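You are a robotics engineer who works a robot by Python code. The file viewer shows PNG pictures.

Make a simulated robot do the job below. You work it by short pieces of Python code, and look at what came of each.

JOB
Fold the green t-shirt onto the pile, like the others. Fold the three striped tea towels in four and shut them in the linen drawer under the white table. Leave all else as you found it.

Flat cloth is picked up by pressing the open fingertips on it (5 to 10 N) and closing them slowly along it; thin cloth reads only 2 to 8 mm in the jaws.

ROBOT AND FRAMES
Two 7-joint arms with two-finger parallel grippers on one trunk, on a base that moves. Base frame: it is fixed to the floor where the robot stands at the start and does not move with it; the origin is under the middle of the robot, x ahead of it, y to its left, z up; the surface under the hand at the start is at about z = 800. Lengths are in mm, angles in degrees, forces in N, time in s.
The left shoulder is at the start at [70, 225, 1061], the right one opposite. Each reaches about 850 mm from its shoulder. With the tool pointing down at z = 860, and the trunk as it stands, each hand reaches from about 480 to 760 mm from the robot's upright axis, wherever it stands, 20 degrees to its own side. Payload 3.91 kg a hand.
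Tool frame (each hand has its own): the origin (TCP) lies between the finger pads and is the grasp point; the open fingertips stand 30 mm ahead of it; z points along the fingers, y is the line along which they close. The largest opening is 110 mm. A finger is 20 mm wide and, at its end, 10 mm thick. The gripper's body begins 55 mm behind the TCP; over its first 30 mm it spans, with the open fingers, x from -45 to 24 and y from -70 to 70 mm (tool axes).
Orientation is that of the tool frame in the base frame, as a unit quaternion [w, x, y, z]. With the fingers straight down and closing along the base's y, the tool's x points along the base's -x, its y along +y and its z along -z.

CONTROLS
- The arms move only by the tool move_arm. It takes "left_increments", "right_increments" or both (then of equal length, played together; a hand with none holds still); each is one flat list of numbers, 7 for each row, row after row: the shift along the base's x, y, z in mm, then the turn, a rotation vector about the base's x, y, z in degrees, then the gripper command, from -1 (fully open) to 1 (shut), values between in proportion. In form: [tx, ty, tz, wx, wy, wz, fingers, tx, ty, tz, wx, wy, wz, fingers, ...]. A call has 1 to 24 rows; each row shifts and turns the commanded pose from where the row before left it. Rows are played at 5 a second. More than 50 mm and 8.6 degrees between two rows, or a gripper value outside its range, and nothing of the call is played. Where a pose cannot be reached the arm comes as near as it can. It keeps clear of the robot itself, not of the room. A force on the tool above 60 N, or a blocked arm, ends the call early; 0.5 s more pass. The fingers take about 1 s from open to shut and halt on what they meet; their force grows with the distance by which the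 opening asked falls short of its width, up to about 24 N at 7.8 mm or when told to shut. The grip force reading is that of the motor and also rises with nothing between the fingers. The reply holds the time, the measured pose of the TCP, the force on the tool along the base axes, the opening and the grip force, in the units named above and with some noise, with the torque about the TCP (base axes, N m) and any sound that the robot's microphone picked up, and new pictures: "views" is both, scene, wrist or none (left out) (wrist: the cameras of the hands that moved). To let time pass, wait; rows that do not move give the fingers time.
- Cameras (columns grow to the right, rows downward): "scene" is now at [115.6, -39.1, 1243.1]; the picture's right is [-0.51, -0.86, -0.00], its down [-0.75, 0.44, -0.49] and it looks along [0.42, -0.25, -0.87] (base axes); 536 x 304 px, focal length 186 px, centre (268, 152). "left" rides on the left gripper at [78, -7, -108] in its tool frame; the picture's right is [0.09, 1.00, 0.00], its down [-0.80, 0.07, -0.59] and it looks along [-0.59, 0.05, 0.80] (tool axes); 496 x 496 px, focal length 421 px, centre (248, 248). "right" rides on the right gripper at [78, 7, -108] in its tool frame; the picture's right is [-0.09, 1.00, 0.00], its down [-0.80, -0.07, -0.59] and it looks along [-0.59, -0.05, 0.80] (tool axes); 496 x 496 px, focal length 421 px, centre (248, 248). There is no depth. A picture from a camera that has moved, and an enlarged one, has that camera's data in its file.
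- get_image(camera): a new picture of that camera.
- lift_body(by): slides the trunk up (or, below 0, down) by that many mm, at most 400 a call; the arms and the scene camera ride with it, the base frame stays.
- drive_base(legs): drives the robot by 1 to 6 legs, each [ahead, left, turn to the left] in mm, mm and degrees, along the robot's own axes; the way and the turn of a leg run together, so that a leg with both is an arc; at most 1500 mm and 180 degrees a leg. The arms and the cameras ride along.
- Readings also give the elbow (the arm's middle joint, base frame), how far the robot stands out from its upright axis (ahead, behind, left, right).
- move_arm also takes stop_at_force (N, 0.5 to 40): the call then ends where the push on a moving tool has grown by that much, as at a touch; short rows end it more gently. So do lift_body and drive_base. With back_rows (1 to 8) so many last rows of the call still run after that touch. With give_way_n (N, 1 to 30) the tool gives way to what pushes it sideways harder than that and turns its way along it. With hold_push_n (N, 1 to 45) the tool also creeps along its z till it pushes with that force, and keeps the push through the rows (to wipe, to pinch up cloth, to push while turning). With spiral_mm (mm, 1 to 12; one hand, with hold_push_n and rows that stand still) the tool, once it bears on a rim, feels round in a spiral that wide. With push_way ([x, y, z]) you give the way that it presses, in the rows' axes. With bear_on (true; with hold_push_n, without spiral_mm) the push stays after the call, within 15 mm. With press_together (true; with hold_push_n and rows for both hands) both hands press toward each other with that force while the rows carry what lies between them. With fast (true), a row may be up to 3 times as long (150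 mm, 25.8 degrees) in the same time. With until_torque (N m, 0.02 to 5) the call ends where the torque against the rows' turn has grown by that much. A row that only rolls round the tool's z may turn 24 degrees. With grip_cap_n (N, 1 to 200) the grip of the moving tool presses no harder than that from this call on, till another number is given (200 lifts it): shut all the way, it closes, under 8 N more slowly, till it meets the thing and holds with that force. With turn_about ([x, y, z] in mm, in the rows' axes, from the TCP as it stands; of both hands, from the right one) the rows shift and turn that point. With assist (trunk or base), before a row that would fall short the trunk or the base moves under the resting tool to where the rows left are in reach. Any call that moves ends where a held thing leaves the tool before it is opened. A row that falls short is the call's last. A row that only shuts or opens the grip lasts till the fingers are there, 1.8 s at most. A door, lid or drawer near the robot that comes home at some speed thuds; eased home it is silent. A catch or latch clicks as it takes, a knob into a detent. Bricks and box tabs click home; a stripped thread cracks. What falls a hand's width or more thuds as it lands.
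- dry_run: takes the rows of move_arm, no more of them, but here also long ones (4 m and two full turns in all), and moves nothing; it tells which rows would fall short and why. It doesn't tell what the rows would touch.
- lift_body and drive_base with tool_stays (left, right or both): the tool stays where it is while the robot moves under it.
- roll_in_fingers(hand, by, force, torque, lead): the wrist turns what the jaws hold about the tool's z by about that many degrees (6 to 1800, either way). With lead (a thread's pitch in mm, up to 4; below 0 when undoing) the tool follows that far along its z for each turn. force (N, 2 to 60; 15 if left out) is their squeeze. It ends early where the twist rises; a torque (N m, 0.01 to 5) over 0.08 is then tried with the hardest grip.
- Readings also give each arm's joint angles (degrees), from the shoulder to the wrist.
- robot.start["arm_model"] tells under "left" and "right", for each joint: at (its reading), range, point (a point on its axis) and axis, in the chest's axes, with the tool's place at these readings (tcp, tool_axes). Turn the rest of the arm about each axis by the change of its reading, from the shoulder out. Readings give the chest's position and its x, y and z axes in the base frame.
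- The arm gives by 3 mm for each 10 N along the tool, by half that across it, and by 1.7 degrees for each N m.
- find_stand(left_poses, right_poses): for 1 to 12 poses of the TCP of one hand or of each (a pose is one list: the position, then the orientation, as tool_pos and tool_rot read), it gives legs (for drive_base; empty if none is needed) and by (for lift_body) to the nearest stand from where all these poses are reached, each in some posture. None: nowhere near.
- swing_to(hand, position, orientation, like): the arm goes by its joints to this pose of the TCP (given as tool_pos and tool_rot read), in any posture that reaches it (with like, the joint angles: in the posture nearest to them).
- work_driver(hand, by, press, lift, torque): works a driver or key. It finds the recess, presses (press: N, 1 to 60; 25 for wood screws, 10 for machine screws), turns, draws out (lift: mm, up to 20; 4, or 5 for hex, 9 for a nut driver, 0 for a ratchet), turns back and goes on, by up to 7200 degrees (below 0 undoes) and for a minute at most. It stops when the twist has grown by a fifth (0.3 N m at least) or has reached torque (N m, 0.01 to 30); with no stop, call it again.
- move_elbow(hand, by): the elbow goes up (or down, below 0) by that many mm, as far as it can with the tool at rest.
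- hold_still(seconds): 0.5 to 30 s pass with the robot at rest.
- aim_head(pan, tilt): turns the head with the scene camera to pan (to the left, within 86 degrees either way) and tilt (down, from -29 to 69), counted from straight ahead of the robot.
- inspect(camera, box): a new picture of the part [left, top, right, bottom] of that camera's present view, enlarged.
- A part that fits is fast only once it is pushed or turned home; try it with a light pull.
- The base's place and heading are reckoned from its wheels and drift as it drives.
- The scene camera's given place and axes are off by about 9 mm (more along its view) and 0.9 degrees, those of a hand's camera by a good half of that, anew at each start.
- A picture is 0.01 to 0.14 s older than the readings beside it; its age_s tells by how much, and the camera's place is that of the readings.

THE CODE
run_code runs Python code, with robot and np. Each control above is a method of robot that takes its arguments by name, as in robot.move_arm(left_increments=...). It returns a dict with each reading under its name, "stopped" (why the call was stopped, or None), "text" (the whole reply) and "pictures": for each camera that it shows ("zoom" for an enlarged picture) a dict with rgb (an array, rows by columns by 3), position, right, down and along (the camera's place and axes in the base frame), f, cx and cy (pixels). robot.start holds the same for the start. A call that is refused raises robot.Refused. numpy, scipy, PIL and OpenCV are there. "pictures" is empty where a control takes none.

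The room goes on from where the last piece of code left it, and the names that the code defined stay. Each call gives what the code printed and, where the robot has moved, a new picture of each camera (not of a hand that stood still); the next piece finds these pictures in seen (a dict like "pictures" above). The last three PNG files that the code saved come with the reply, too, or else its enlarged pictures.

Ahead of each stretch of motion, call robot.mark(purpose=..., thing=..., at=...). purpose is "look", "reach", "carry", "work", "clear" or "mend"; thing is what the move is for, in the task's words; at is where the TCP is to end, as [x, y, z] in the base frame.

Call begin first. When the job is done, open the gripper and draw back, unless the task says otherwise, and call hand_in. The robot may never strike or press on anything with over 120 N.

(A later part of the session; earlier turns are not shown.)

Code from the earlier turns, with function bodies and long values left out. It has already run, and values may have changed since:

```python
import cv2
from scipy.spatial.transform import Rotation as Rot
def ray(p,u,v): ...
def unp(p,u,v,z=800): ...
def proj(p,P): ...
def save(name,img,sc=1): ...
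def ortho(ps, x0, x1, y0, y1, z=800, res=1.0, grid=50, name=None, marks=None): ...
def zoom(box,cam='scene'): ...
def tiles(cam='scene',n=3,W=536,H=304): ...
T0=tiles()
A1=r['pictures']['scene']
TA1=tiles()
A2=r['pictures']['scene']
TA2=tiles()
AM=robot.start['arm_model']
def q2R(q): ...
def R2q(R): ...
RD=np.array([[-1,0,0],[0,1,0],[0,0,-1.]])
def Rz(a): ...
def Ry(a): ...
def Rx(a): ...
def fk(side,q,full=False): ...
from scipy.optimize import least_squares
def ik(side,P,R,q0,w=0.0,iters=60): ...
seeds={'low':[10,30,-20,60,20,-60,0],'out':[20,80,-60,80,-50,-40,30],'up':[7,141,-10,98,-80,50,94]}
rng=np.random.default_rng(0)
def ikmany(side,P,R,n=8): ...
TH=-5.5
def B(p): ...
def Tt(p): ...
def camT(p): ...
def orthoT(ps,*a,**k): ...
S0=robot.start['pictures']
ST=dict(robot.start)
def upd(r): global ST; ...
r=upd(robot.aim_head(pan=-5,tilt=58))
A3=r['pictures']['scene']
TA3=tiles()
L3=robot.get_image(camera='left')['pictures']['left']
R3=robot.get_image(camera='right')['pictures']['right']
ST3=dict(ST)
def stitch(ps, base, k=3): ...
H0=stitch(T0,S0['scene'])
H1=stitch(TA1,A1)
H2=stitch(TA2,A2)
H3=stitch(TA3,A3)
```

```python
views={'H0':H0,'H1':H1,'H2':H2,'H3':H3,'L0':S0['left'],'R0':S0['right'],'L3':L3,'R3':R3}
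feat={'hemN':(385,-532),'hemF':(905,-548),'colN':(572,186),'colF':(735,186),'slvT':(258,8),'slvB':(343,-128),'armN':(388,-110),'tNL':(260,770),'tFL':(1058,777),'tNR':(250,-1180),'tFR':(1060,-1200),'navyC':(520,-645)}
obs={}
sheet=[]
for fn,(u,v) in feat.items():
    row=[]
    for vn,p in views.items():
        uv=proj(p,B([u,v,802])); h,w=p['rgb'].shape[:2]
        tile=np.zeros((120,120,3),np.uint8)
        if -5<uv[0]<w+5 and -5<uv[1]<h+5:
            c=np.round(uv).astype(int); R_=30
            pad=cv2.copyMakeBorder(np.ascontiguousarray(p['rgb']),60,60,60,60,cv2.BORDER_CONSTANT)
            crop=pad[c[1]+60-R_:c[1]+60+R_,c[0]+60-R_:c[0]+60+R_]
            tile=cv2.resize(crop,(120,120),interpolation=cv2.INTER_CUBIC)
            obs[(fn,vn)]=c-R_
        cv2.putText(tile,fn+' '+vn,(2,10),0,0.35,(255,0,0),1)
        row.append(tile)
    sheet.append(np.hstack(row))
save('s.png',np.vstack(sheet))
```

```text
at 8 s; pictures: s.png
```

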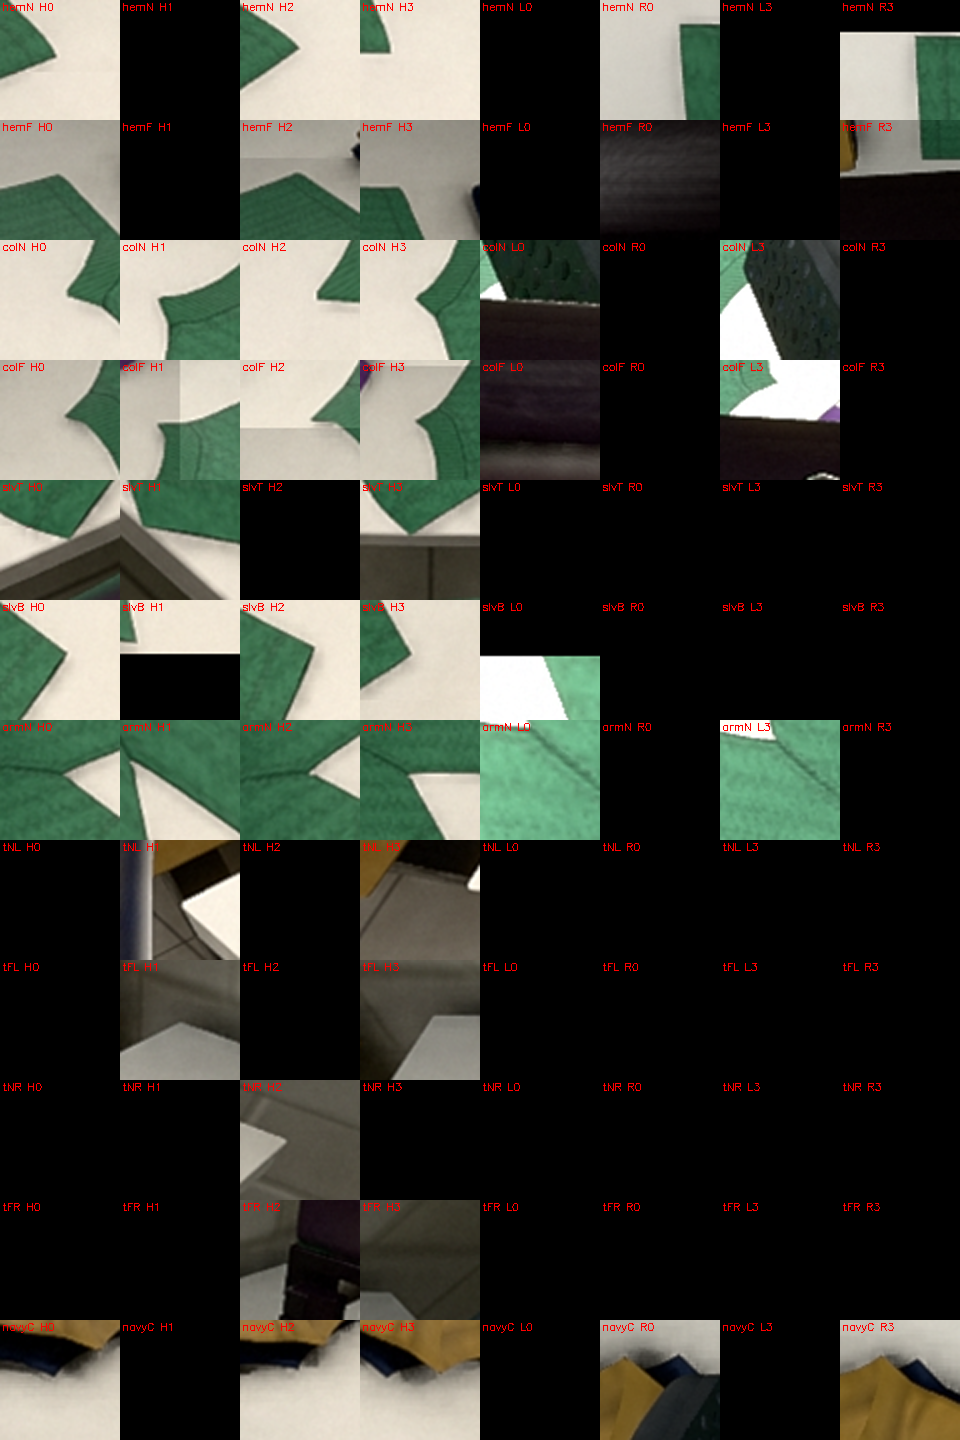

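```python
pk={'hemN':{'H0':(57,57),'H2':(299,48),'H3':(391,53),'R0':(680,24),'R3':(916,36)},
'hemF':{'H0':(59,174),'H2':(298,172),'H3':(401,187),'R3':(922,159)},
'colN':{'H0':(67,294),'H1':(159,298),'H2':(316,298),'H3':(415,299)},
'colF':{'H0':(65,416),'H1':(158,423),'H2':(311,420),'H3':(415,422),'L3':(777,382)},
'slvT':{'H0':(69,538),'H3':(411,534)},
'slvB':{'H0':(67,653),'H1':(137,643),'H2':(315,648),'H3':(412,654)},
'armN':{'H0':(64,776),'H1':(134,762),'H2':(310,773),'H3':(409,773),'L3':(776,740)},
'tNL':{'H1':(181,904),'H3':(467,888)},'tFL':{'H1':(181,1022),'H3':(433,1016)},'tNR':{'H2':(287,1140)},'tFR':{'H3':(391,1292)},
'navyC':{'H0':(54,1377),'H2':(297,1371),'H3':(387,1378),'R0':(679,1355),'R3':(918,1358)}}
O=[]
for fn,d in pk.items():
    for vn,(a,b) in d.items():
        O.append((fn,vn,obs[(fn,vn)]+np.array([a%120,b%120])/2+0.25))
O.append(('armN','L0',np.array([125.,60.5])))
O+= [('shN','L0',np.array([434.,176.])),('shN','L3',np.array([381.,108.])),('shN','H3',np.array([703.,501.]))]
feat['shN']=(430,120)
names=list(feat)
def corr(p,e):
    M=np.array([p['right'],p['down'],p['along']],float).T
    U_,_,Vt=np.linalg.svd(M); M=U_@Vt
    M2=M@Rot.from_rotvec(np.radians(e[3:6])).as_matrix()
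    q=dict(p); q['position']=np.array(p['position'])+M@e[:3]; q['right'],q['down'],q['along']=M2.T
    if len(e)>6: q['f']=p['f']*(1+e[6]/100)
    return q
def toolpt(st,sd,v): return np.array(st[sd+'_tool_pos'])+q2R(st[sd+'_tool_rot'])@np.array(v,float)
known=[('H3',toolpt(ST3,'left',[10,60,30]),(774,381),2),('H3',toolpt(ST3,'left',[10,-60,30]),(951,370),2),
('L3',toolpt(ST3,'left',[10,-55,30]),(76,163),4),('L3',toolpt(ST3,'left',[10,55,30]),(386,186),4),
('R3',toolpt(ST3,'right',[10,-55,30]),(89,196),4),('R3',toolpt(ST3,'right',[10,55,30]),(401,171),4)]
def res(x,show=False):
    E={'H':x[0:7],'L':x[7:14],'R':x[14:21]}; zt=x[21]; P=x[22:].reshape(-1,3)
    cv={k:corr(p,E[k[0]]) for k,p in views.items()}
    r=[]
    for fn,vn,uv in O:
        d=proj(cv[vn],P[names.index(fn)])-uv; r+=list(d/1.0)
        if show and np.abs(d).max()>1.5: print(fn,vn,d)
    for vn,Pk,uv,s in known:
        d=proj(cv[vn],Pk)-uv; r+=list(d/s)
        if show: print('known',vn,d)
    for i,fn in enumerate(names):
        r.append((P[i,2]-zt-(0 if fn[0]=='t' else 3))/(1 if fn!='navyC' else 20))
    r+=list(E['H']/[6,6,9,.7,.7,.7,.5])+list(E['L']/[3,3,5,.4,.4,.4,.5])+list(E['R']/[3,3,5,.4,.4,.4,.5])+[(zt-800)/10]
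    return np.array(r)
x0=np.r_[np.zeros(21),800,np.array([B([*feat[n],800]) for n in names]).ravel()]
sol=least_squares(res,x0); res(sol.x,True); x=sol.x
np.set_printoptions(precision=2)
print(x[:7],x[7:14],x[14:21],x[21],sol.cost)
for n,P in zip(names,x[22:].reshape(-1,3)): print(n,Tt(P))
CE={'scene':x[:7],'left':x[7:14],'right':x[14:21]}
np.set_printoptions(precision=1)
```

```text
known H3 [1.2 0.8]
known H3 [-1.4  0.7]
known L3 [ 4.7 -0.6]
known L3 [-0.5 -0.6]
known R3 [ 2.1 -1.5]
known R3 [-0.7 -0.6]
[-4.75  6.71 -0.23 -1.13  0.8  -0.21 -0.06] [ 5.17 -1.37  0.1  -0.22 -0.03  0.41 -0.07] [ 1.84 -3.93  3.03  0.32 -0.27  0.04 -0.02] 798.2036772904556 14.344951827633995
hemN [ 369.12 -522.14  801.07]
hemF [ 864.66 -527.64  801.46]
colN [546.81 179.32 801.18]
colF [700.14 177.63 801.2 ]
slvT [241.81   8.26 801.22]
slvB [ 326.56 -127.34  801.26]
armN [ 371.03 -107.44  800.93]
tNL [248.52 730.02 798.18]
tFL [1007.11  724.39  798.21]
tNR [  234.1  -1146.69   798.2 ]
tFR [  989.11 -1152.06   798.2 ]
navyC [ 501.75 -631.61  798.95]
shN [411.88 119.19 801.31]
at 8 s; pictures: none, as the robot has not moved
```

```python
TH=-5.95; ZT=798.5
def C(p,cam='scene'):
    return camT(corr(p,CE[cam]))      # corrected camera, in table frame
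def tri(lst):
    A=np.zeros((3,3)); b=np.zeros(3)
    for p,(u,v) in lst:
        d=ray(p,u,v); M=np.eye(3)-np.outer(d,d); A+=M; b+=M@p['position']
    P=np.linalg.solve(A,b)
    return P,[float(np.round(np.linalg.norm(proj(p,P)-uv),1)) for p,uv in lst]
for n,P in zip(names,x[22:].reshape(-1,3)): print(n,Tt(P))
h3=C(H3); r3=C(R3,'right'); h2=C(H2); r0=C(S0['right'],'right')
print('mustard collar L',tri([(h3,(1325,441)),(r3,(94,126))]))
print('mustard shoulder L',tri([(h3,(1255,404)),(r3,(154,166))]))
print('mustard far L',tri([(h3,(1180,245)),(r3,(175,339))]))
for z in [825,835]:
    print(z,[unp(h3,u,v,z) for u,v in [(1180,245),(1353,244),(1483,408),(1443,438),(1325,441),(1255,404)]])
_=ortho([C(H1),h3],200,1050,-1000,300,z=801,res=1.2,name='o.png')
```

```text
hemN [ 373.2 -519.2  801.1]
hemF [ 868.8 -520.8  801.5]
colN [545.4 183.6 801.2]
colF [698.7 183.1 801.2]
slvT [241.7  10.2 801.2]
slvB [ 327.6 -124.8  801.3]
armN [ 371.9 -104.5  800.9]
tNL [242.8 732.  798.2]
tFL [1001.4  732.3  798.2]
tNR [  243.1 -1144.8   798.2]
tFR [  998.1 -1144.3   798.2]
navyC [ 506.7 -627.6  799. ]
shN [410.9 122.4 801.3]
mustard collar L (array([ 499.3, -641. ,  817.1]), [0.7, 0.8])
mustard shoulder L (array([ 551.9, -576.7,  816.4]), [2.8, 3.0])
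mustard far L (array([ 857.5, -578.2,  821. ]), [0.7, 0.6])
825 [array([ 854.1, -574.7,  825. ]), array([ 863.5, -849.4,  825. ]), array([ 548.9, -859.7,  825. ]), array([ 502. , -781.2,  825. ]), array([ 495., -632.,  825.]), array([ 549.5, -568.1,  825. ])]
835 [array([ 841.2, -564.5,  835. ]), array([ 850.5, -834.3,  835. ]), array([ 541.4, -844.4,  835. ]), array([ 495.4, -767.3,  835. ]), array([ 488.4, -620.7,  835. ]), array([ 542., -558.,  835.])]
at 8 s; pictures: o.png
```

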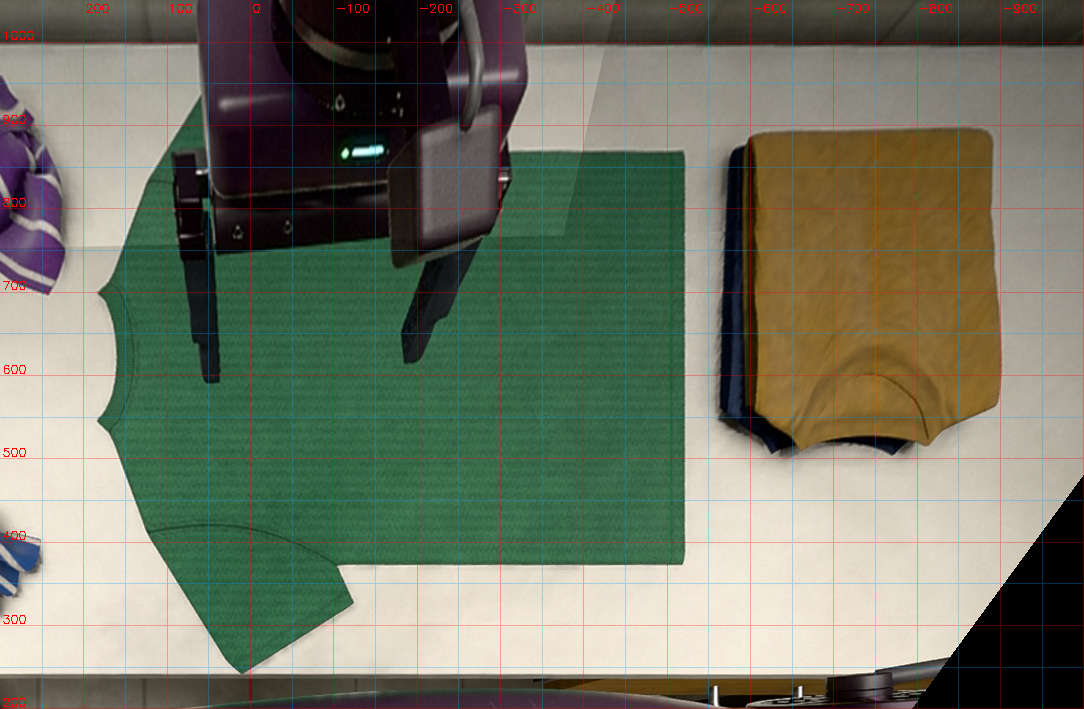

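```python
def G(w): return float(np.clip(1-2*w/110.,-1,1))
GR={'left':-1.0,'right':-1.0}
def pose(sd): return Tt(ST[sd+'_tool_pos']), Rz(-TH)@q2R(ST[sd+'_tool_rot'])
def base():
    x,y,h=ST['robot x, y, heading']; p=Tt([x,y,0]); return np.array([p[0],p[1],h-TH])
def ori(yaw=0,pitch=0,roll=0):
    # pitch>0: fingers lean ahead (away from the camera's side)
    return Rz(yaw)@Ry(-pitch)@Rx(roll)@RD
def status():
    for sd in ['left','right']:
        P,R=pose(sd)
        print(sd,'P',P,'z',np.array2string(R[:,2],precision=2),'y',np.array2string(R[:,1],precision=2),'w',ST[sd+'_grip_width'],'gf',ST[sd+'_gripper_force'],'F',Tt(ST[sd+'_wrist_force']),'q',np.round(ST[sd+'_joint angles']).astype(int))
    print('base',base(),'chest z',ST['chest position'][2],'t',ST['t'],'stopped',ST.get('stopped'))
def leg_to(U,V,h,frm=None):
    b=base() if frm is None else frm
    d=(Rz(-b[2])@np.array([U-b[0],V-b[1],0]))[:2]; th=np.radians(h-b[2])
    if abs(th)>1e-4:
        M=np.array([[np.sin(th),-(1-np.cos(th))],[1-np.cos(th),np.sin(th)]])/th; d=np.linalg.solve(M,d)
    return [float(d[0]),float(d[1]),float(np.degrees(th))]
def drive_to(U,V,h=0,**k):
    r=upd(robot.drive_base(legs=[leg_to(U,V,h)],**k)); return r
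from scipy.interpolate import PchipInterpolator, CubicSpline
from scipy.spatial.transform import RotationSpline, Slerp
def traj(wps,step=42,rstep=7.5,start=None,ease=True):
    # wps: {side:[(P,R,g),...]} same count for each side; None keeps the former value
    sides=list(wps); n=len(wps[sides[0]]); D={}
    for sd in sides:
        P,R=pose(sd) if start is None else start[sd][:2]
        g=GR[sd] if start is None else start[sd][2]
        Ps=[P];Rs=[R];gs=[g]
        for w in wps[sd]:
            w=list(w)+[None]*(3-len(w))
            Ps.append(Ps[-1] if w[0] is None else np.array(w[0],float)); Rs.append(Rs[-1] if w[1] is None else w[1]); gs.append(gs[-1] if w[2] is None else w[2])
        D[sd]=(np.array(Ps),Rot.from_matrix(np.array(Rs)),np.array(gs))
    t=[0]
    for i in range(n):
        t.append(t[-1]+max(0.3,max(max(np.linalg.norm(D[s][0][i+1]-D[s][0][i])/step,np.degrees((D[s][1][i+1]*D[s][1][i].inv()).magnitude())/rstep) for s in sides)))
    t=np.array(t); tt=np.linspace(0,t[-1],600)
    F={s:(PchipInterpolator(t,D[s][0]),Slerp(t,D[s][1]),D[s][2]) for s in sides}
    c=np.zeros(599)
    for s in sides:
        Pp=F[s][0](tt); Rr=F[s][1](tt)
        c=np.maximum(c,np.maximum(np.linalg.norm(np.diff(Pp,axis=0),axis=1)/step,np.degrees((Rr[1:]*Rr[:-1].inv()).magnitude())/rstep))
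    c=np.r_[0,np.cumsum(c+1e-9)]
    N=max(1,int(np.ceil(c[-1]+(1.0 if ease and c[-1]>1 else 0))))
    wts=np.ones(N)
    if ease and N>2: wts[0]=wts[-1]=0.5
    ts=np.clip(np.interp(np.cumsum(wts)/wts.sum()*c[-1],c,tt),0,t[-1])
    return {s:[(F[s][0](a),F[s][1](a).as_matrix(),float(np.interp(a,t,F[s][2]))) for a in ts] for s in sides}
def incs(sd,rows,start=None):
    P,R=pose(sd) if start is None else start[:2]; out=[]
    for p,r,g in rows:
        out+=list(B(p-P))+list(B(np.degrees(Rot.from_matrix(r@R.T).as_rotvec())))+[float(np.clip(g,-1,1))]
        P,R=p,r
    return [float(a) for a in out]
def dry(T,full=False):
    n=len(next(iter(T.values()))); idx=np.unique(np.round(np.linspace(0,n-1,min(n,24))).astype(int))
    r=robot.dry_run(**{s+'_increments':incs(s,[T[s][i] for i in idx]) for s in T})
    print('dry',n,'rows:',r['text']); return r
def extra(r):
    std=('t:','left_','right_','trunk travel','robot x','stands out','chest ','head pan')
    e=[l for l in r['text'].split('\n') if not l.startswith(std)]
    if e: print('>>',' | '.join(e))
def play(T,views='none',**kw):
    n=len(next(iter(T.values()))); k=int(np.ceil(n/24)); cuts=np.round(np.linspace(0,n,k+1)).astype(int)
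    for a,b in zip(cuts[:-1],cuts[1:]):
        r=upd(robot.move_arm(views=views,**{s+'_increments':incs(s,T[s][a:b],None if a==0 else T[s][a-1]) for s in T},**kw)); extra(r)
        for s in T: GR[s]=T[s][b-1][2]
        if r['stopped']: print('STOPPED',r['stopped']); break
    for s in T:
        e=pose(s)[0]-T[s][-1][0]
        if np.linalg.norm(e)>4: print('off',s,e)
    return r
def go(wps,step=42,rstep=7.5,ease=True,**kw): return play(traj(wps,step,rstep,ease=ease),**kw)
def mark(purpose,thing,P): robot.mark(purpose=purpose,thing=thing,at=[float(a) for a in B(P)])
def snap(n=3):
    b=robot.get_image(camera='scene')['pictures']['scene']
    return C(stitch(tiles(n=n),b,n))
def hand(sd): return C(robot.get_image(camera=sd)['pictures'][sd],sd)
mark('reach','green t-shirt',[272,-5,835])
r=drive_to(-15,-250,0); extra(r); status()
T=traj({'left':[([290,-20,900],ori(0),G(50)),([272,-4,840],None,None)],'right':[([385,-485,900],ori(0),G(50)),([386,-487,840],None,None)]})
dry(T)
```

```text
left P [ 353.1 -325.3 1125.9] z [-0.  0. -1.] y [-0.  1.  0.] w 110.1 gf 0.0 F [-1.5  0.   0.9] q [ 156   -2 -122  105  -35   55 -154]
right P [ 337.  -758.4 1190.9] z [-0.  0. -1.] y [-0.  1.  0.] w 110.1 gf 0.0 F [ 1.1  1.2 -0.2] q [  7 142 -11  98 -81  51  94]
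base [ -17.3 -255.5    0.2] chest z 1210.6 t 10.2 stopped None
dry 13 rows: left hand would fall short: row 8, 9, 10, 11, 12 (row 8: joint 3, 7 at its end (1 is at the shoulder); short by 39.0 mm and 0.0 degrees; another posture of the arm reaches the last pose; with assist the robot looks for a place from which the rows are in reach)
at 10 s; pictures: scene, right, left
```

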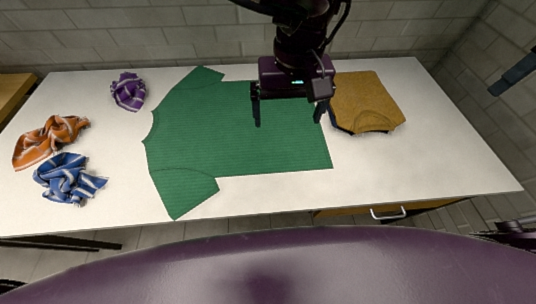

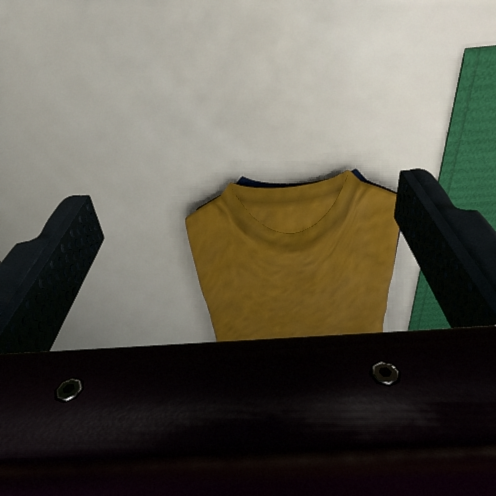

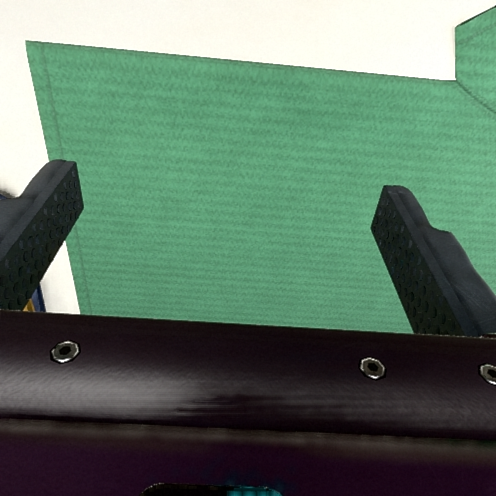

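```python
def chest():
    return Tt(ST['chest position']), Rz(-TH)@np.array(ST['chest axes']).T
def tochest(P,R,ch=None):
    c,M=chest() if ch is None else ch
    return M.T@(np.array(P,float)-c), M.T@R
def margin(sd,q):
    lo,hi=np.array(AM[sd]['range']).T; return np.minimum(q-lo,hi-q).min()
def sols(sd,P,R,n=40,ch=None,top=6,show=True):
    p,r=tochest(P,R,ch); o=ikmany(sd,p,r,n)
    o.sort(key=lambda q:-margin(sd,q)); keep=[]
    for q in o:
        if all(np.abs(q-k).max()>20 for k in keep): keep.append(q)
    if show:
        for q in keep[:top]: print(sd,np.round(q).astype(int),'m',round(margin(sd,q)),'elbow',fk(sd,q,True)[2][3].round())
        if not keep: print(sd,'none')
    return keep
import warnings; warnings.filterwarnings('ignore')
for P in [[272,-4,835],[400,-4,1030],[530,-4,835],[680,-4,835]]:
    print(P); sols('left',P,ori(0))
print(); sols('right',[386,-487,835],ori(0))
Hs=snap(); _=ortho(Hs,200,1050,-1000,300,z=801,res=1.2,name='o.png')
```

```text
[272, -4, 835]
left [ 101   67 -131  134  -64  -18  151] m 10 elbow [198. 498.  11.]
left [ -29   -4    6  136    0 -107   -7] m 8 elbow [ -61.  210. -272.]
left [ -27  -15   15  136  -22 -108    1] m 7 elbow [ -45.  153. -269.]
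left [ -29    9   -2  136   23 -108  -15] m 7 elbow [ -59.  273. -269.]
left [-59 127  23 135 -47 -13 156] m 7 elbow [238. 461.  81.]
left [ 63  72 -88 132 -77 -22 148] m 7 elbow [166. 507. -51.]
[400, -4, 1030]
left [-42 128  49 119 -75  23 150] m 9 elbow [209. 454. 136.]
left [-28 140  28 121 -56  30 155] m 7 elbow [192. 413. 201.]
left [ 134   54 -126  119  -79   22  149] m 5 elbow [213. 460. 123.]
[530, -4, 835]
left [  95   36 -121   77  -63   10  133] m 21 elbow [321. 388.  11.]
left [  21    0    5   86   -6 -107    1] m 8 elbow [ 196.  229. -272.]
left [  22    4   -3   85   16 -107  -14] m 8 elbow [ 197.  246. -271.]
left [  23   -4   13   84  -29 -108   16] m 7 elbow [ 204.  211. -268.]
left [ 78  39 -92  73 -78  -6 123] m 6 elbow [307. 401. -52.]
left [  26   10  -17   80   53 -111  -40] m 4 elbow [ 217.  276. -257.]
[680, -4, 835]
left [ 61   2   1  24   1 -84  -3] m 22 elbow [ 338.  237. -130.]
left [ 65   5  -2  16 -22 -80  18] m 14 elbow [ 346.  253. -109.]
left [ 66  -1   5  14  25 -79 -25] m 12 elbow [ 350.  223. -102.]

right [  99   51 -124  113  -63   -5  149] m 21 elbow [ 266. -447.   21.]
right [ 76  56 -95 111 -77 -13 144] m 7 elbow [ 244. -461.  -45.]
right [  -6    4   -3  117   10 -112   -6] m 3 elbow [  59. -243. -299.]
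right [  -5   -5    6  117  -13 -112    5] m 3 elbow [  60. -197. -299.]
right [-64 141  32 115 -45   2 157] m 2 elbow [ 290. -402.   92.]
at 10 s; pictures: o.png
```

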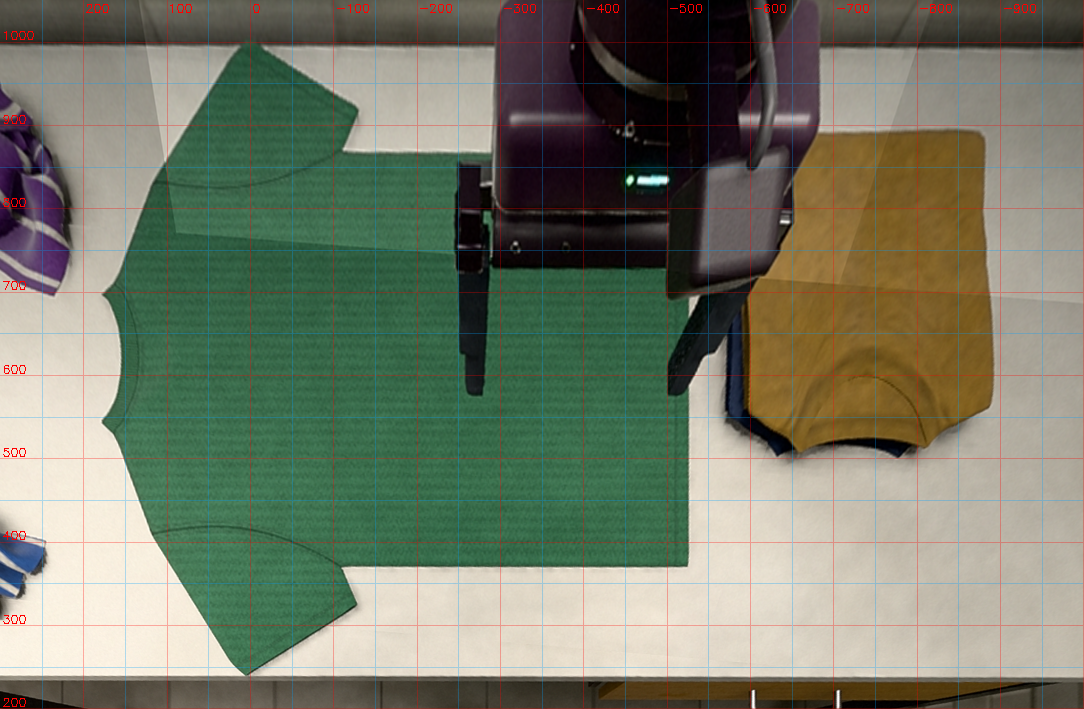

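```python
def ori(yaw=0,pitch=0,roll=0):
    # camera on the far side; pitch>0: fingers lean ahead; roll>0: fingers lean to the left
    return Rz(yaw)@Ry(-pitch)@Rx(roll)@RD@Rz(180)
QA=np.array([100,55,-125,115,-63,-5,-30.])
def best(sd,P,R,q0=None,ch=None):
    p,r=tochest(P,R,ch); out=[]
    for s in ([QA,QA+[-20,0,25,0,-10,0,0],QA+[15,-15,0,-20,10,10,0],QA+[0,-25,0,-50,0,10,0]] if q0 is None else [q0]):
        q,ok=ik(sd,p,r,s)
        if ok: out.append(q)
    out.sort(key=lambda q:-margin(sd,q)); return out[0] if out else None
def swing(sd,P,R,like=None):
    like=best(sd,P,R) if like is None else like
    print('like',np.round(like))
    r=upd(robot.swing_to(hand=sd,position=[float(a) for a in B(P)],orientation=R2q(Rz(TH)@R),like=[float(a) for a in like])); extra(r); return r
mark('reach','green t-shirt',[275,-8,905])
swing('left',[275,-8,905],ori())
mark('reach','green t-shirt',[386,-492,905])
swing('right',[386,-492,905],ori())
status()
hl=hand('left'); hr=hand('right')
_=ortho([hl,hr],150,550,-650,150,z=801,res=0.8,name='o.png')
```

```text
like [ 111.   70. -125.  141.  -75.   -6.  -22.]
like [ 117.   52. -132.  120.  -65.    5.  -27.]
left P [274.8  -7.6 904.8] z [ 0.  0. -1.] y [-0. -1.  0.] w 110.1 gf 0.0 F [ 0.3  1.6 -0.5] q [ 108   71 -121  141  -77   -7  -22]
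right P [ 386.4 -491.6  904.8] z [-0. -0. -1.] y [-0. -1.  0.] w 110.1 gf 0.0 F [1.1 0.8 0.6] q [ 115   53 -128  120  -67    4  -27]
base [ -17.3 -255.4    0.2] chest z 1211.4 t 18.7 stopped None
at 19 s; pictures: scene, right, left, o.png
```

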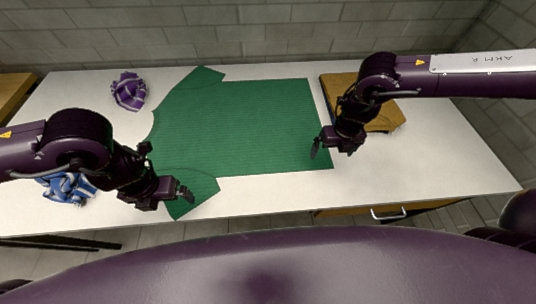

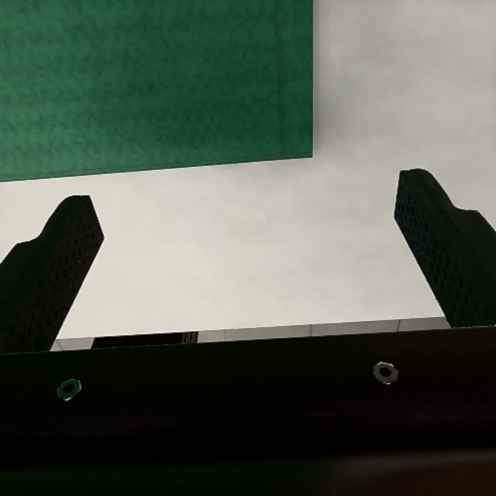

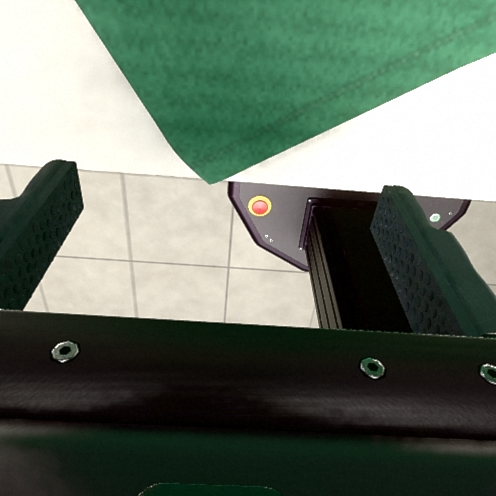

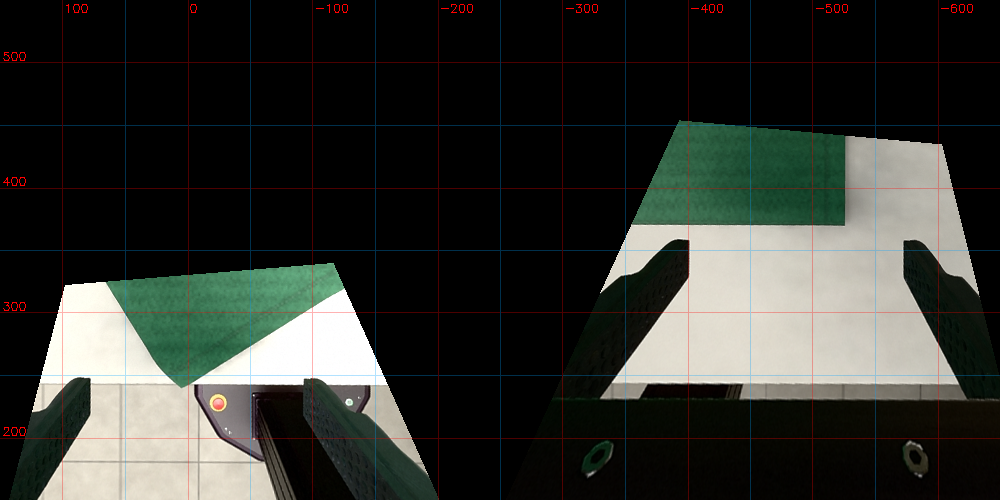

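```python
def pinch(sides,w0,push=7,n=7,settle=3,way=None,views='none'):
    ws=[w0]*settle+list(np.linspace(w0,0,n+1)[1:])+[0]*2
    kw={} if way is None else {'push_way':[float(a) for a in way]}
    r=upd(robot.move_arm(views=views,hold_push_n=push,**{s+'_increments':[float(a) for w in ws for a in [0,0,0,0,0,0,G(w)]] for s in sides},**kw)); extra(r)
    for s in sides: GR[s]=1.0
    return r
mark('reach','green t-shirt',[276,-6,830])
go({'left':[([276,-6,850],ori(),G(50)),([276,-6,834],)],'right':[([384,-489,850],ori(),G(50)),([384,-489,834],)]},step=25)
status()
pinch(['left','right'],50); status()
```

```text
>> left joints allow a turn about the tool's z of: [140.0, -200.0] | right joints allow a turn about the tool's z of: [210.0, -140.0]
left P [275.8  -6.  834.3] z [ 0.  0. -1.] y [ 0.01 -1.   -0.  ] w 50.2 gf 0.0 F [0.2 1.5 0.4] q [  95   68 -124  133  -66  -19  -29]
right P [ 382.9 -488.8  834.5] z [ 0. -0. -1.] y [ 0. -1.  0.] w 49.9 gf 0.1 F [0.3 0.9 1.6] q [  99   52 -125  115  -63   -6  -31]
base [ -17.3 -255.4    0.2] chest z 1211.2 t 19.9 stopped None
>> left joints allow a turn about the tool's z of: [140.0, -200.0] | right joints allow a turn about the tool's z of: [210.0, -140.0]
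left P [276.7  -6.5 832.3] z [ 0.   -0.01 -1.  ] y [ 0.   -1.    0.01] w 6.4 gf 2.8 F [0.6 0.5 6.3] q [  94   68 -124  133  -66  -18  -30]
right P [ 383.7 -489.7  832.3] z [ 0. -0. -1.] y [ 0. -1.  0.] w 7.4 gf 4.5 F [-0.8 -0.7  8.2] q [  99   52 -124  114  -63   -6  -31]
base [ -17.3 -255.4    0.2] chest z 1211.1 t 28.6 stopped None
at 29 s; pictures: scene, right, left
```

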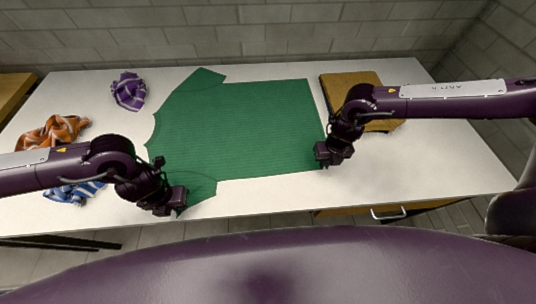

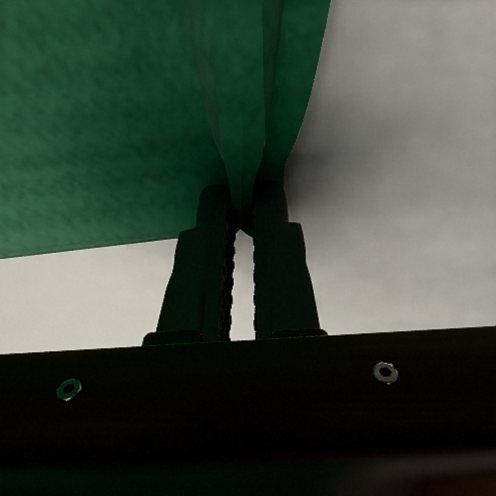

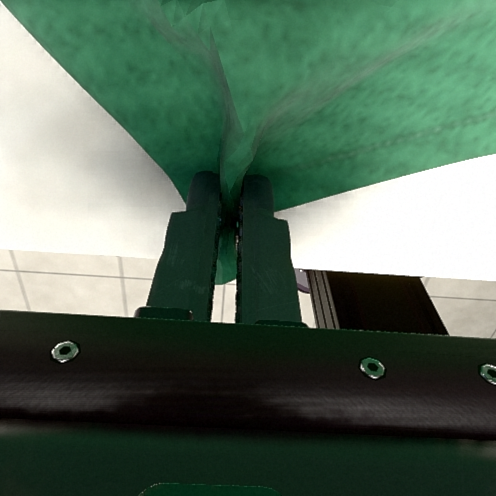

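```python
def tip(P,R,g=None,d=27): return (np.array(P,float)-d*R[:,2],R,g)
mark('work','green t-shirt',[672,-6,835])
T=traj({'left':[tip([295,-6,865],ori(0,0)),tip([350,-6,940],ori(0,-5)),tip([410,-6,985],ori(0,-12))],
        'right':[tip([388,-490,830],ori(0,0)),tip([400,-490,855],ori(0,-5)),tip([417,-490,872],ori(0,-12))]},step=32)
dry(T); play(T); status()
Hs=snap(); save('s.png',Hs['rgb'][100:750,250:1250])
```

```text
dry 9 rows: every row is in reach
>> left joints allow a turn about the tool's z of: [140.0, -210.0] | right joints allow a turn about the tool's z of: [210.0, -140.0]
left P [ 415.1   -6.2 1008.4] z [-0.21  0.01 -0.98] y [ 0.   -1.   -0.01] w 3.8 gf 23.7 F [ 0.1  0.2 -1.3] q [ 130   42 -133  107  -77   33  -36]
right P [ 422.1 -490.1  896.2] z [-0.21  0.   -0.98] y [-0.01 -1.   -0.  ] w 6.7 gf 3.4 F [0.7 1.1 0.7] q [ 105   45 -120  101  -76   16  -36]
base [ -17.3 -255.4    0.2] chest z 1209.7 t 30.9 stopped None
at 32 s; pictures: scene, right, left, s.png
```

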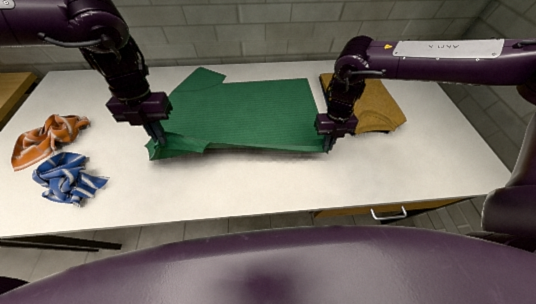

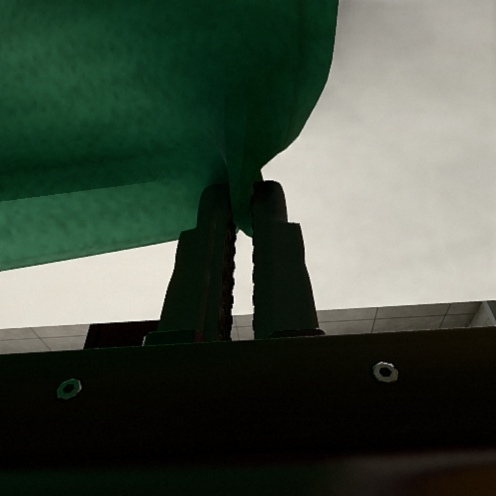

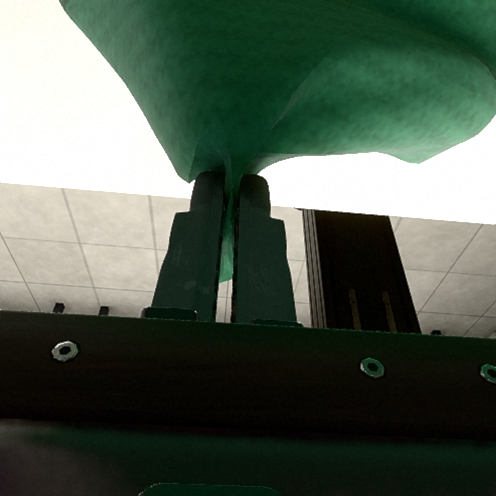

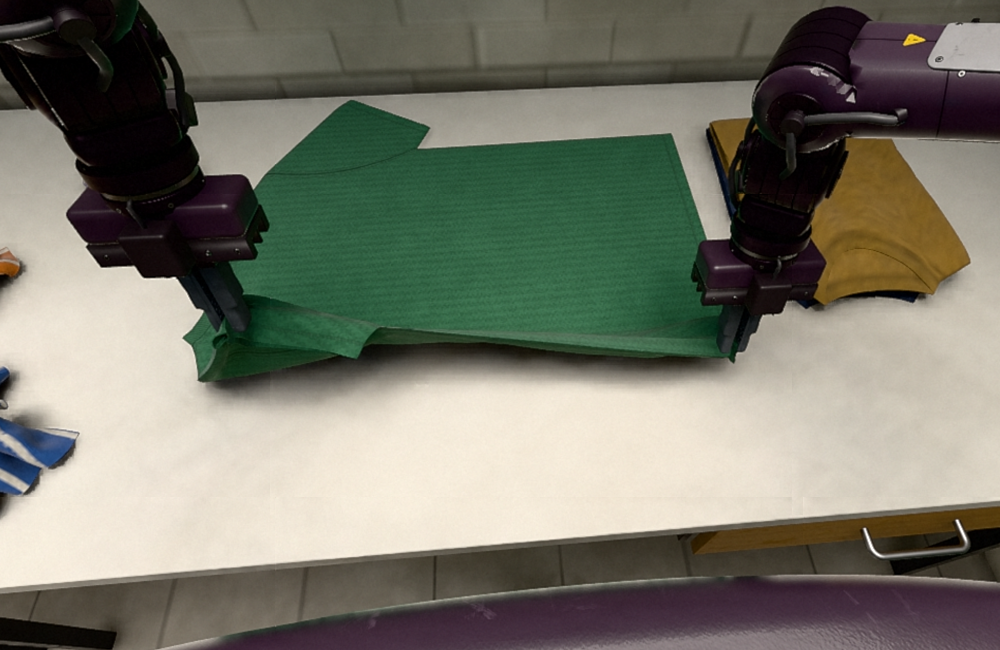

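```python
b=base(); r=drive_to(b[0]+125,b[1],0); extra(r); status()
T=traj({'left':[tip([610,-6,935],ori(0,-20)),tip([655,-6,870],ori(0,-27)),tip([672,-6,822],ori(0,-30))],
        'right':[tip([555,-492,856],ori(0,-20)),tip([564,-492,838],ori(0,-27)),tip([568,-492,819],ori(0,-30))]},step=30)
d=dry(T)
if 'every row' in d['text']: play(T)
status()
Hs=snap(); save('s.png',Hs['rgb'][100:750,250:1250])
```

```text
left P [ 544.4   -6.6 1007.4] z [-0.21  0.01 -0.98] y [-0.   -1.   -0.01] w 3.8 gf 24.1 F [-0.9  0.8 -1.4] q [ 130   42 -133  106  -77   33  -36]
right P [ 549.5 -489.9  895.6] z [-0.21  0.01 -0.98] y [-0.01 -1.   -0.  ] w 6.7 gf 3.7 F [2.8 1.3 0.7] q [ 105   44 -120  101  -76   16  -36]
base [ 112.1 -254.9   -0. ] chest z 1209.7 t 33.9 stopped None
dry 9 rows: left hand would fall short: row 7, 8, 9 (row 7: joint 3, 5 at its end (1 is at the shoulder); short by 29.0 mm and 3.0 degrees; another posture of the arm reaches the last pose; with assist the robot looks for a place from which the rows are in reach)
left P [ 544.4   -6.6 1007.4] z [-0.21  0.01 -0.98] y [-0.   -1.   -0.01] w 3.8 gf 24.1 F [-0.9  0.8 -1.4] q [ 130   42 -133  106  -77   33  -36]
right P [ 549.5 -489.9  895.6] z [-0.21  0.01 -0.98] y [-0.01 -1.   -0.  ] w 6.7 gf 3.7 F [2.8 1.3 0.7] q [ 105   44 -120  101  -76   16  -36]
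base [ 112.1 -254.9   -0. ] chest z 1209.7 t 33.9 stopped None
at 34 s; pictures: scene, right, left, s.png
```

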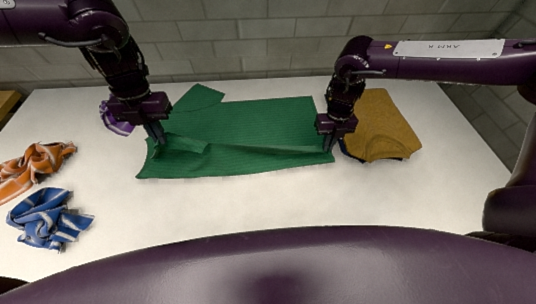

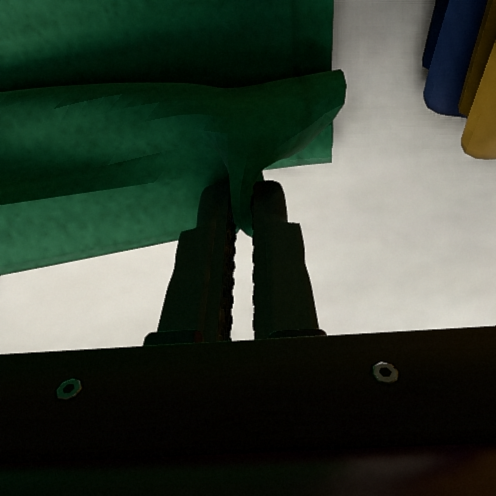

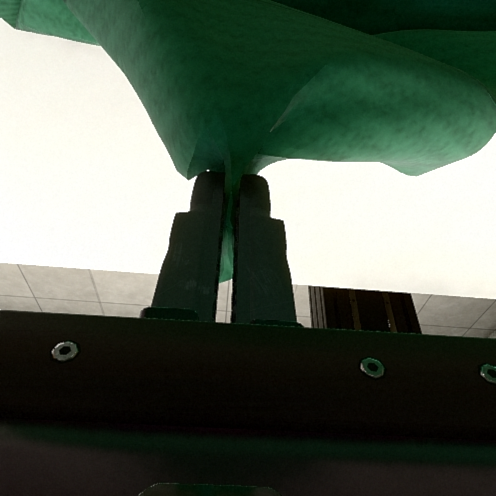

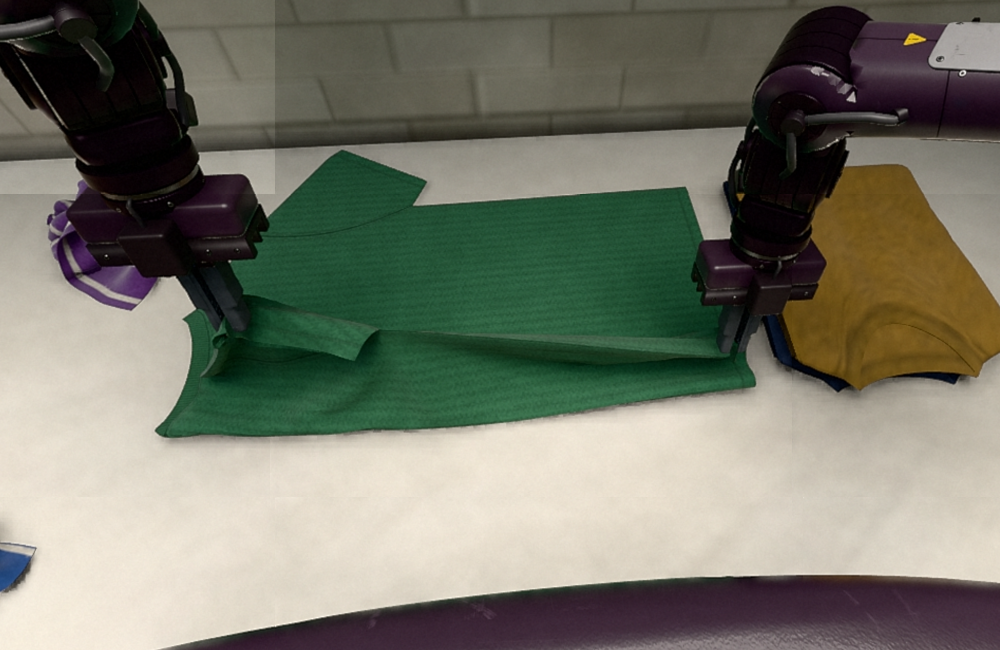

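```python
_=ortho(Hs,350,1050,-650,300,z=803,res=1.0,name='o.png')
for pit in [-20,-15,-10,-5]:
    T=traj({'left':[tip([610,-6,935],ori(0,(pit-12)/2)),tip([655,-6,870],ori(0,pit)),tip([672,-6,820],ori(0,pit))],
        'right':[tip([555,-492,856],ori(0,-20)),tip([564,-492,838],ori(0,-27)),tip([568,-492,819],ori(0,-30))]},step=30)
    d=dry(T)
```

```text
dry 9 rows: every row is in reach
dry 9 rows: every row is in reach
dry 9 rows: every row is in reach
dry 9 rows: every row is in reach
at 34 s; pictures: scene, o.png
```

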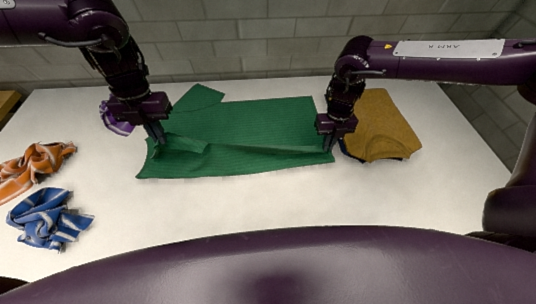

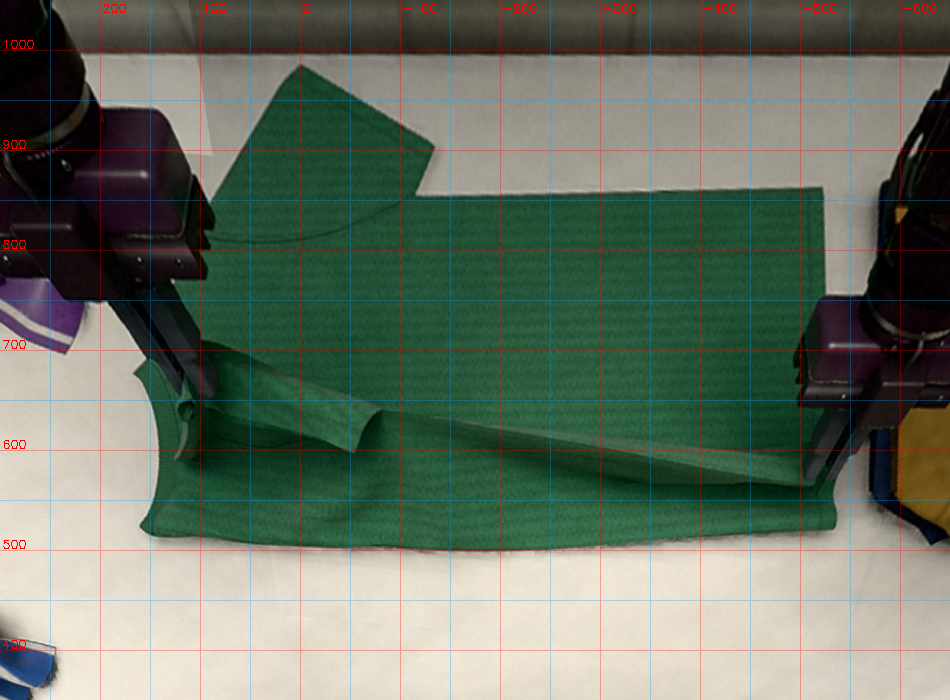

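```python
mark('work','green t-shirt',[668,-6,843])
T=traj({'left':[tip([605,-6,935],ori(0,-16)),tip([645,-6,870],ori(0,-20)),tip([660,-6,818],ori(0,-20))],
        'right':[tip([552,-492,856],ori(0,-20)),tip([560,-492,838],ori(0,-27)),tip([563,-492,817],ori(0,-30))]},step=30)
play(T); status()
Hs=snap(); _=ortho(Hs,350,1050,-650,300,z=805,res=1.0,name='o.png')
```

```text
>> left joints allow a turn about the tool's z of: [120.0, -240.0] | right joints allow a turn about the tool's z of: [220.0, -120.0]
left P [667.9  -6.8 843.2] z [-0.34 -0.   -0.94] y [ 0. -1.  0.] w 3.8 gf 23.9 F [-0.3  0.4 -1. ] q [  95   12 -142   48  -70   48  -57]
right P [ 576.3 -491.6  841.3] z [-0.5  -0.   -0.87] y [-0. -1.  0.] w 6.7 gf 3.2 F [1.8 2.  0.9] q [  97   22 -134   68  -77   41  -52]
base [ 112.2 -254.8   -0. ] chest z 1211.0 t 37.1 stopped None
at 37 s; pictures: scene, right, left, o.png
```

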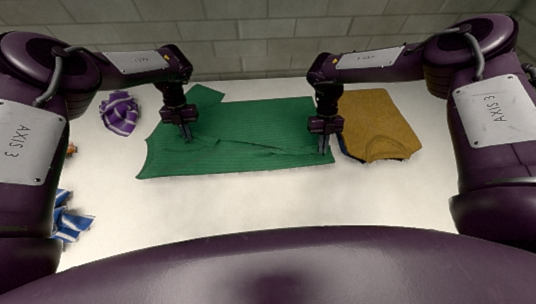

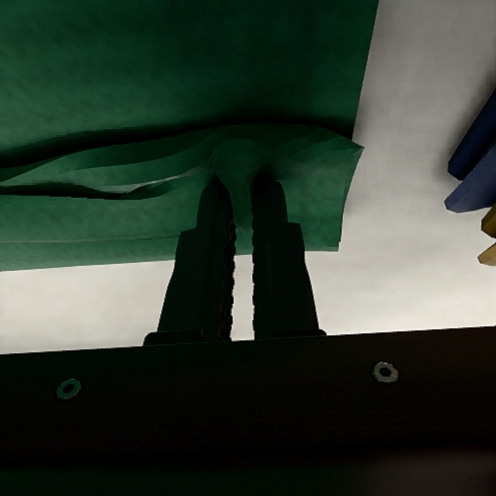

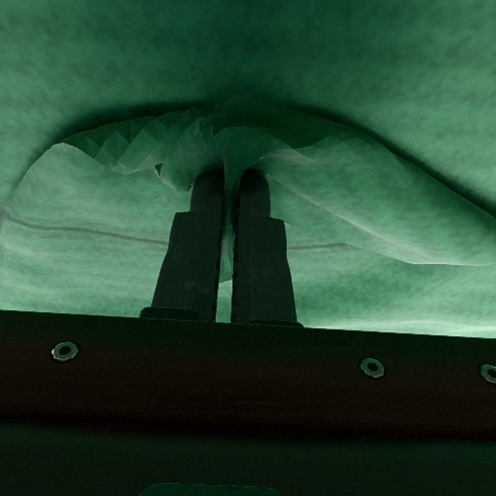

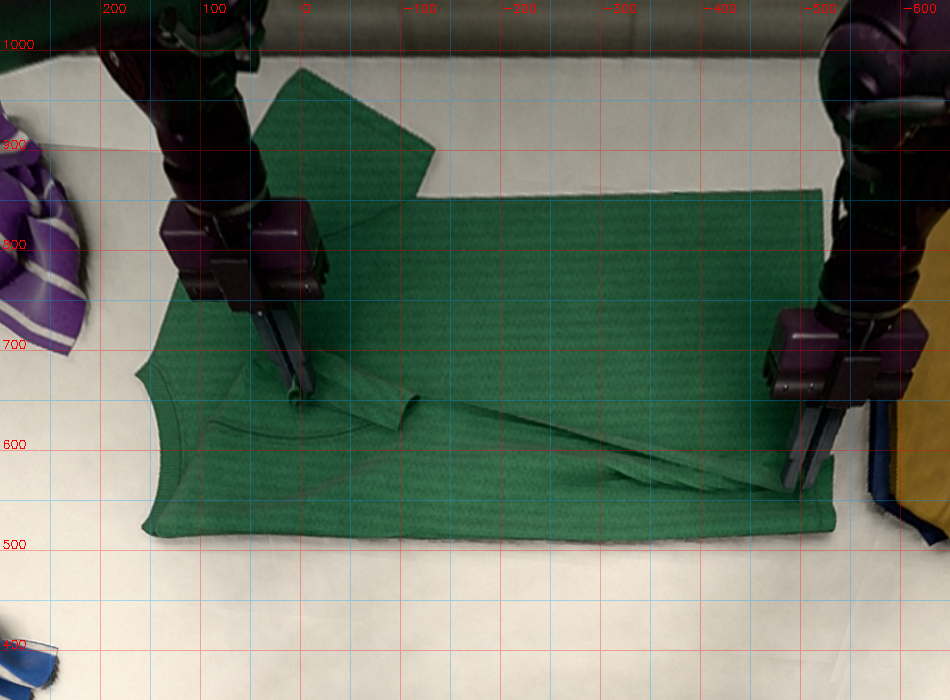

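```python
mark('mend','green t-shirt',[440,-6,985])
T=traj({'left':[tip([610,-6,890],ori(0,-20)),tip([520,-6,955],ori(0,-18)),tip([435,-6,962],ori(0,-15))],
        'right':[tip([530,-491,850],ori(0,-30)),tip([480,-490,868],ori(0,-28)),tip([430,-490,864],ori(0,-25))]},step=32)
d=dry(T)
if 'every row' in d['text']: play(T)
status()
Hs=snap(); _=ortho(Hs,350,1050,-650,300,z=805,res=1.0,name='o.png')
```

```text
dry 10 rows: every row is in reach
>> left joints allow a turn about the tool's z of: [140.0, -200.0] | right joints allow a turn about the tool's z of: [200.0, -140.0]
left P [440.5  -5.4 988.6] z [-0.26  0.   -0.97] y [ 0. -1. -0.] w 3.8 gf 24.5 F [ 1.2 -0.5 -0.9] q [ 132   56 -131  128  -80   28  -26]
right P [ 440.8 -489.9  888.6] z [-0.43 -0.   -0.9 ] y [ 0.01 -1.    0.  ] w 6.7 gf 3.6 F [1.  1.5 0.1] q [ 110   46 -131  115  -73   24  -29]
base [ 112.2 -254.8   -0. ] chest z 1209.6 t 40.0 stopped None
at 41 s; pictures: scene, right, left, o.png
```

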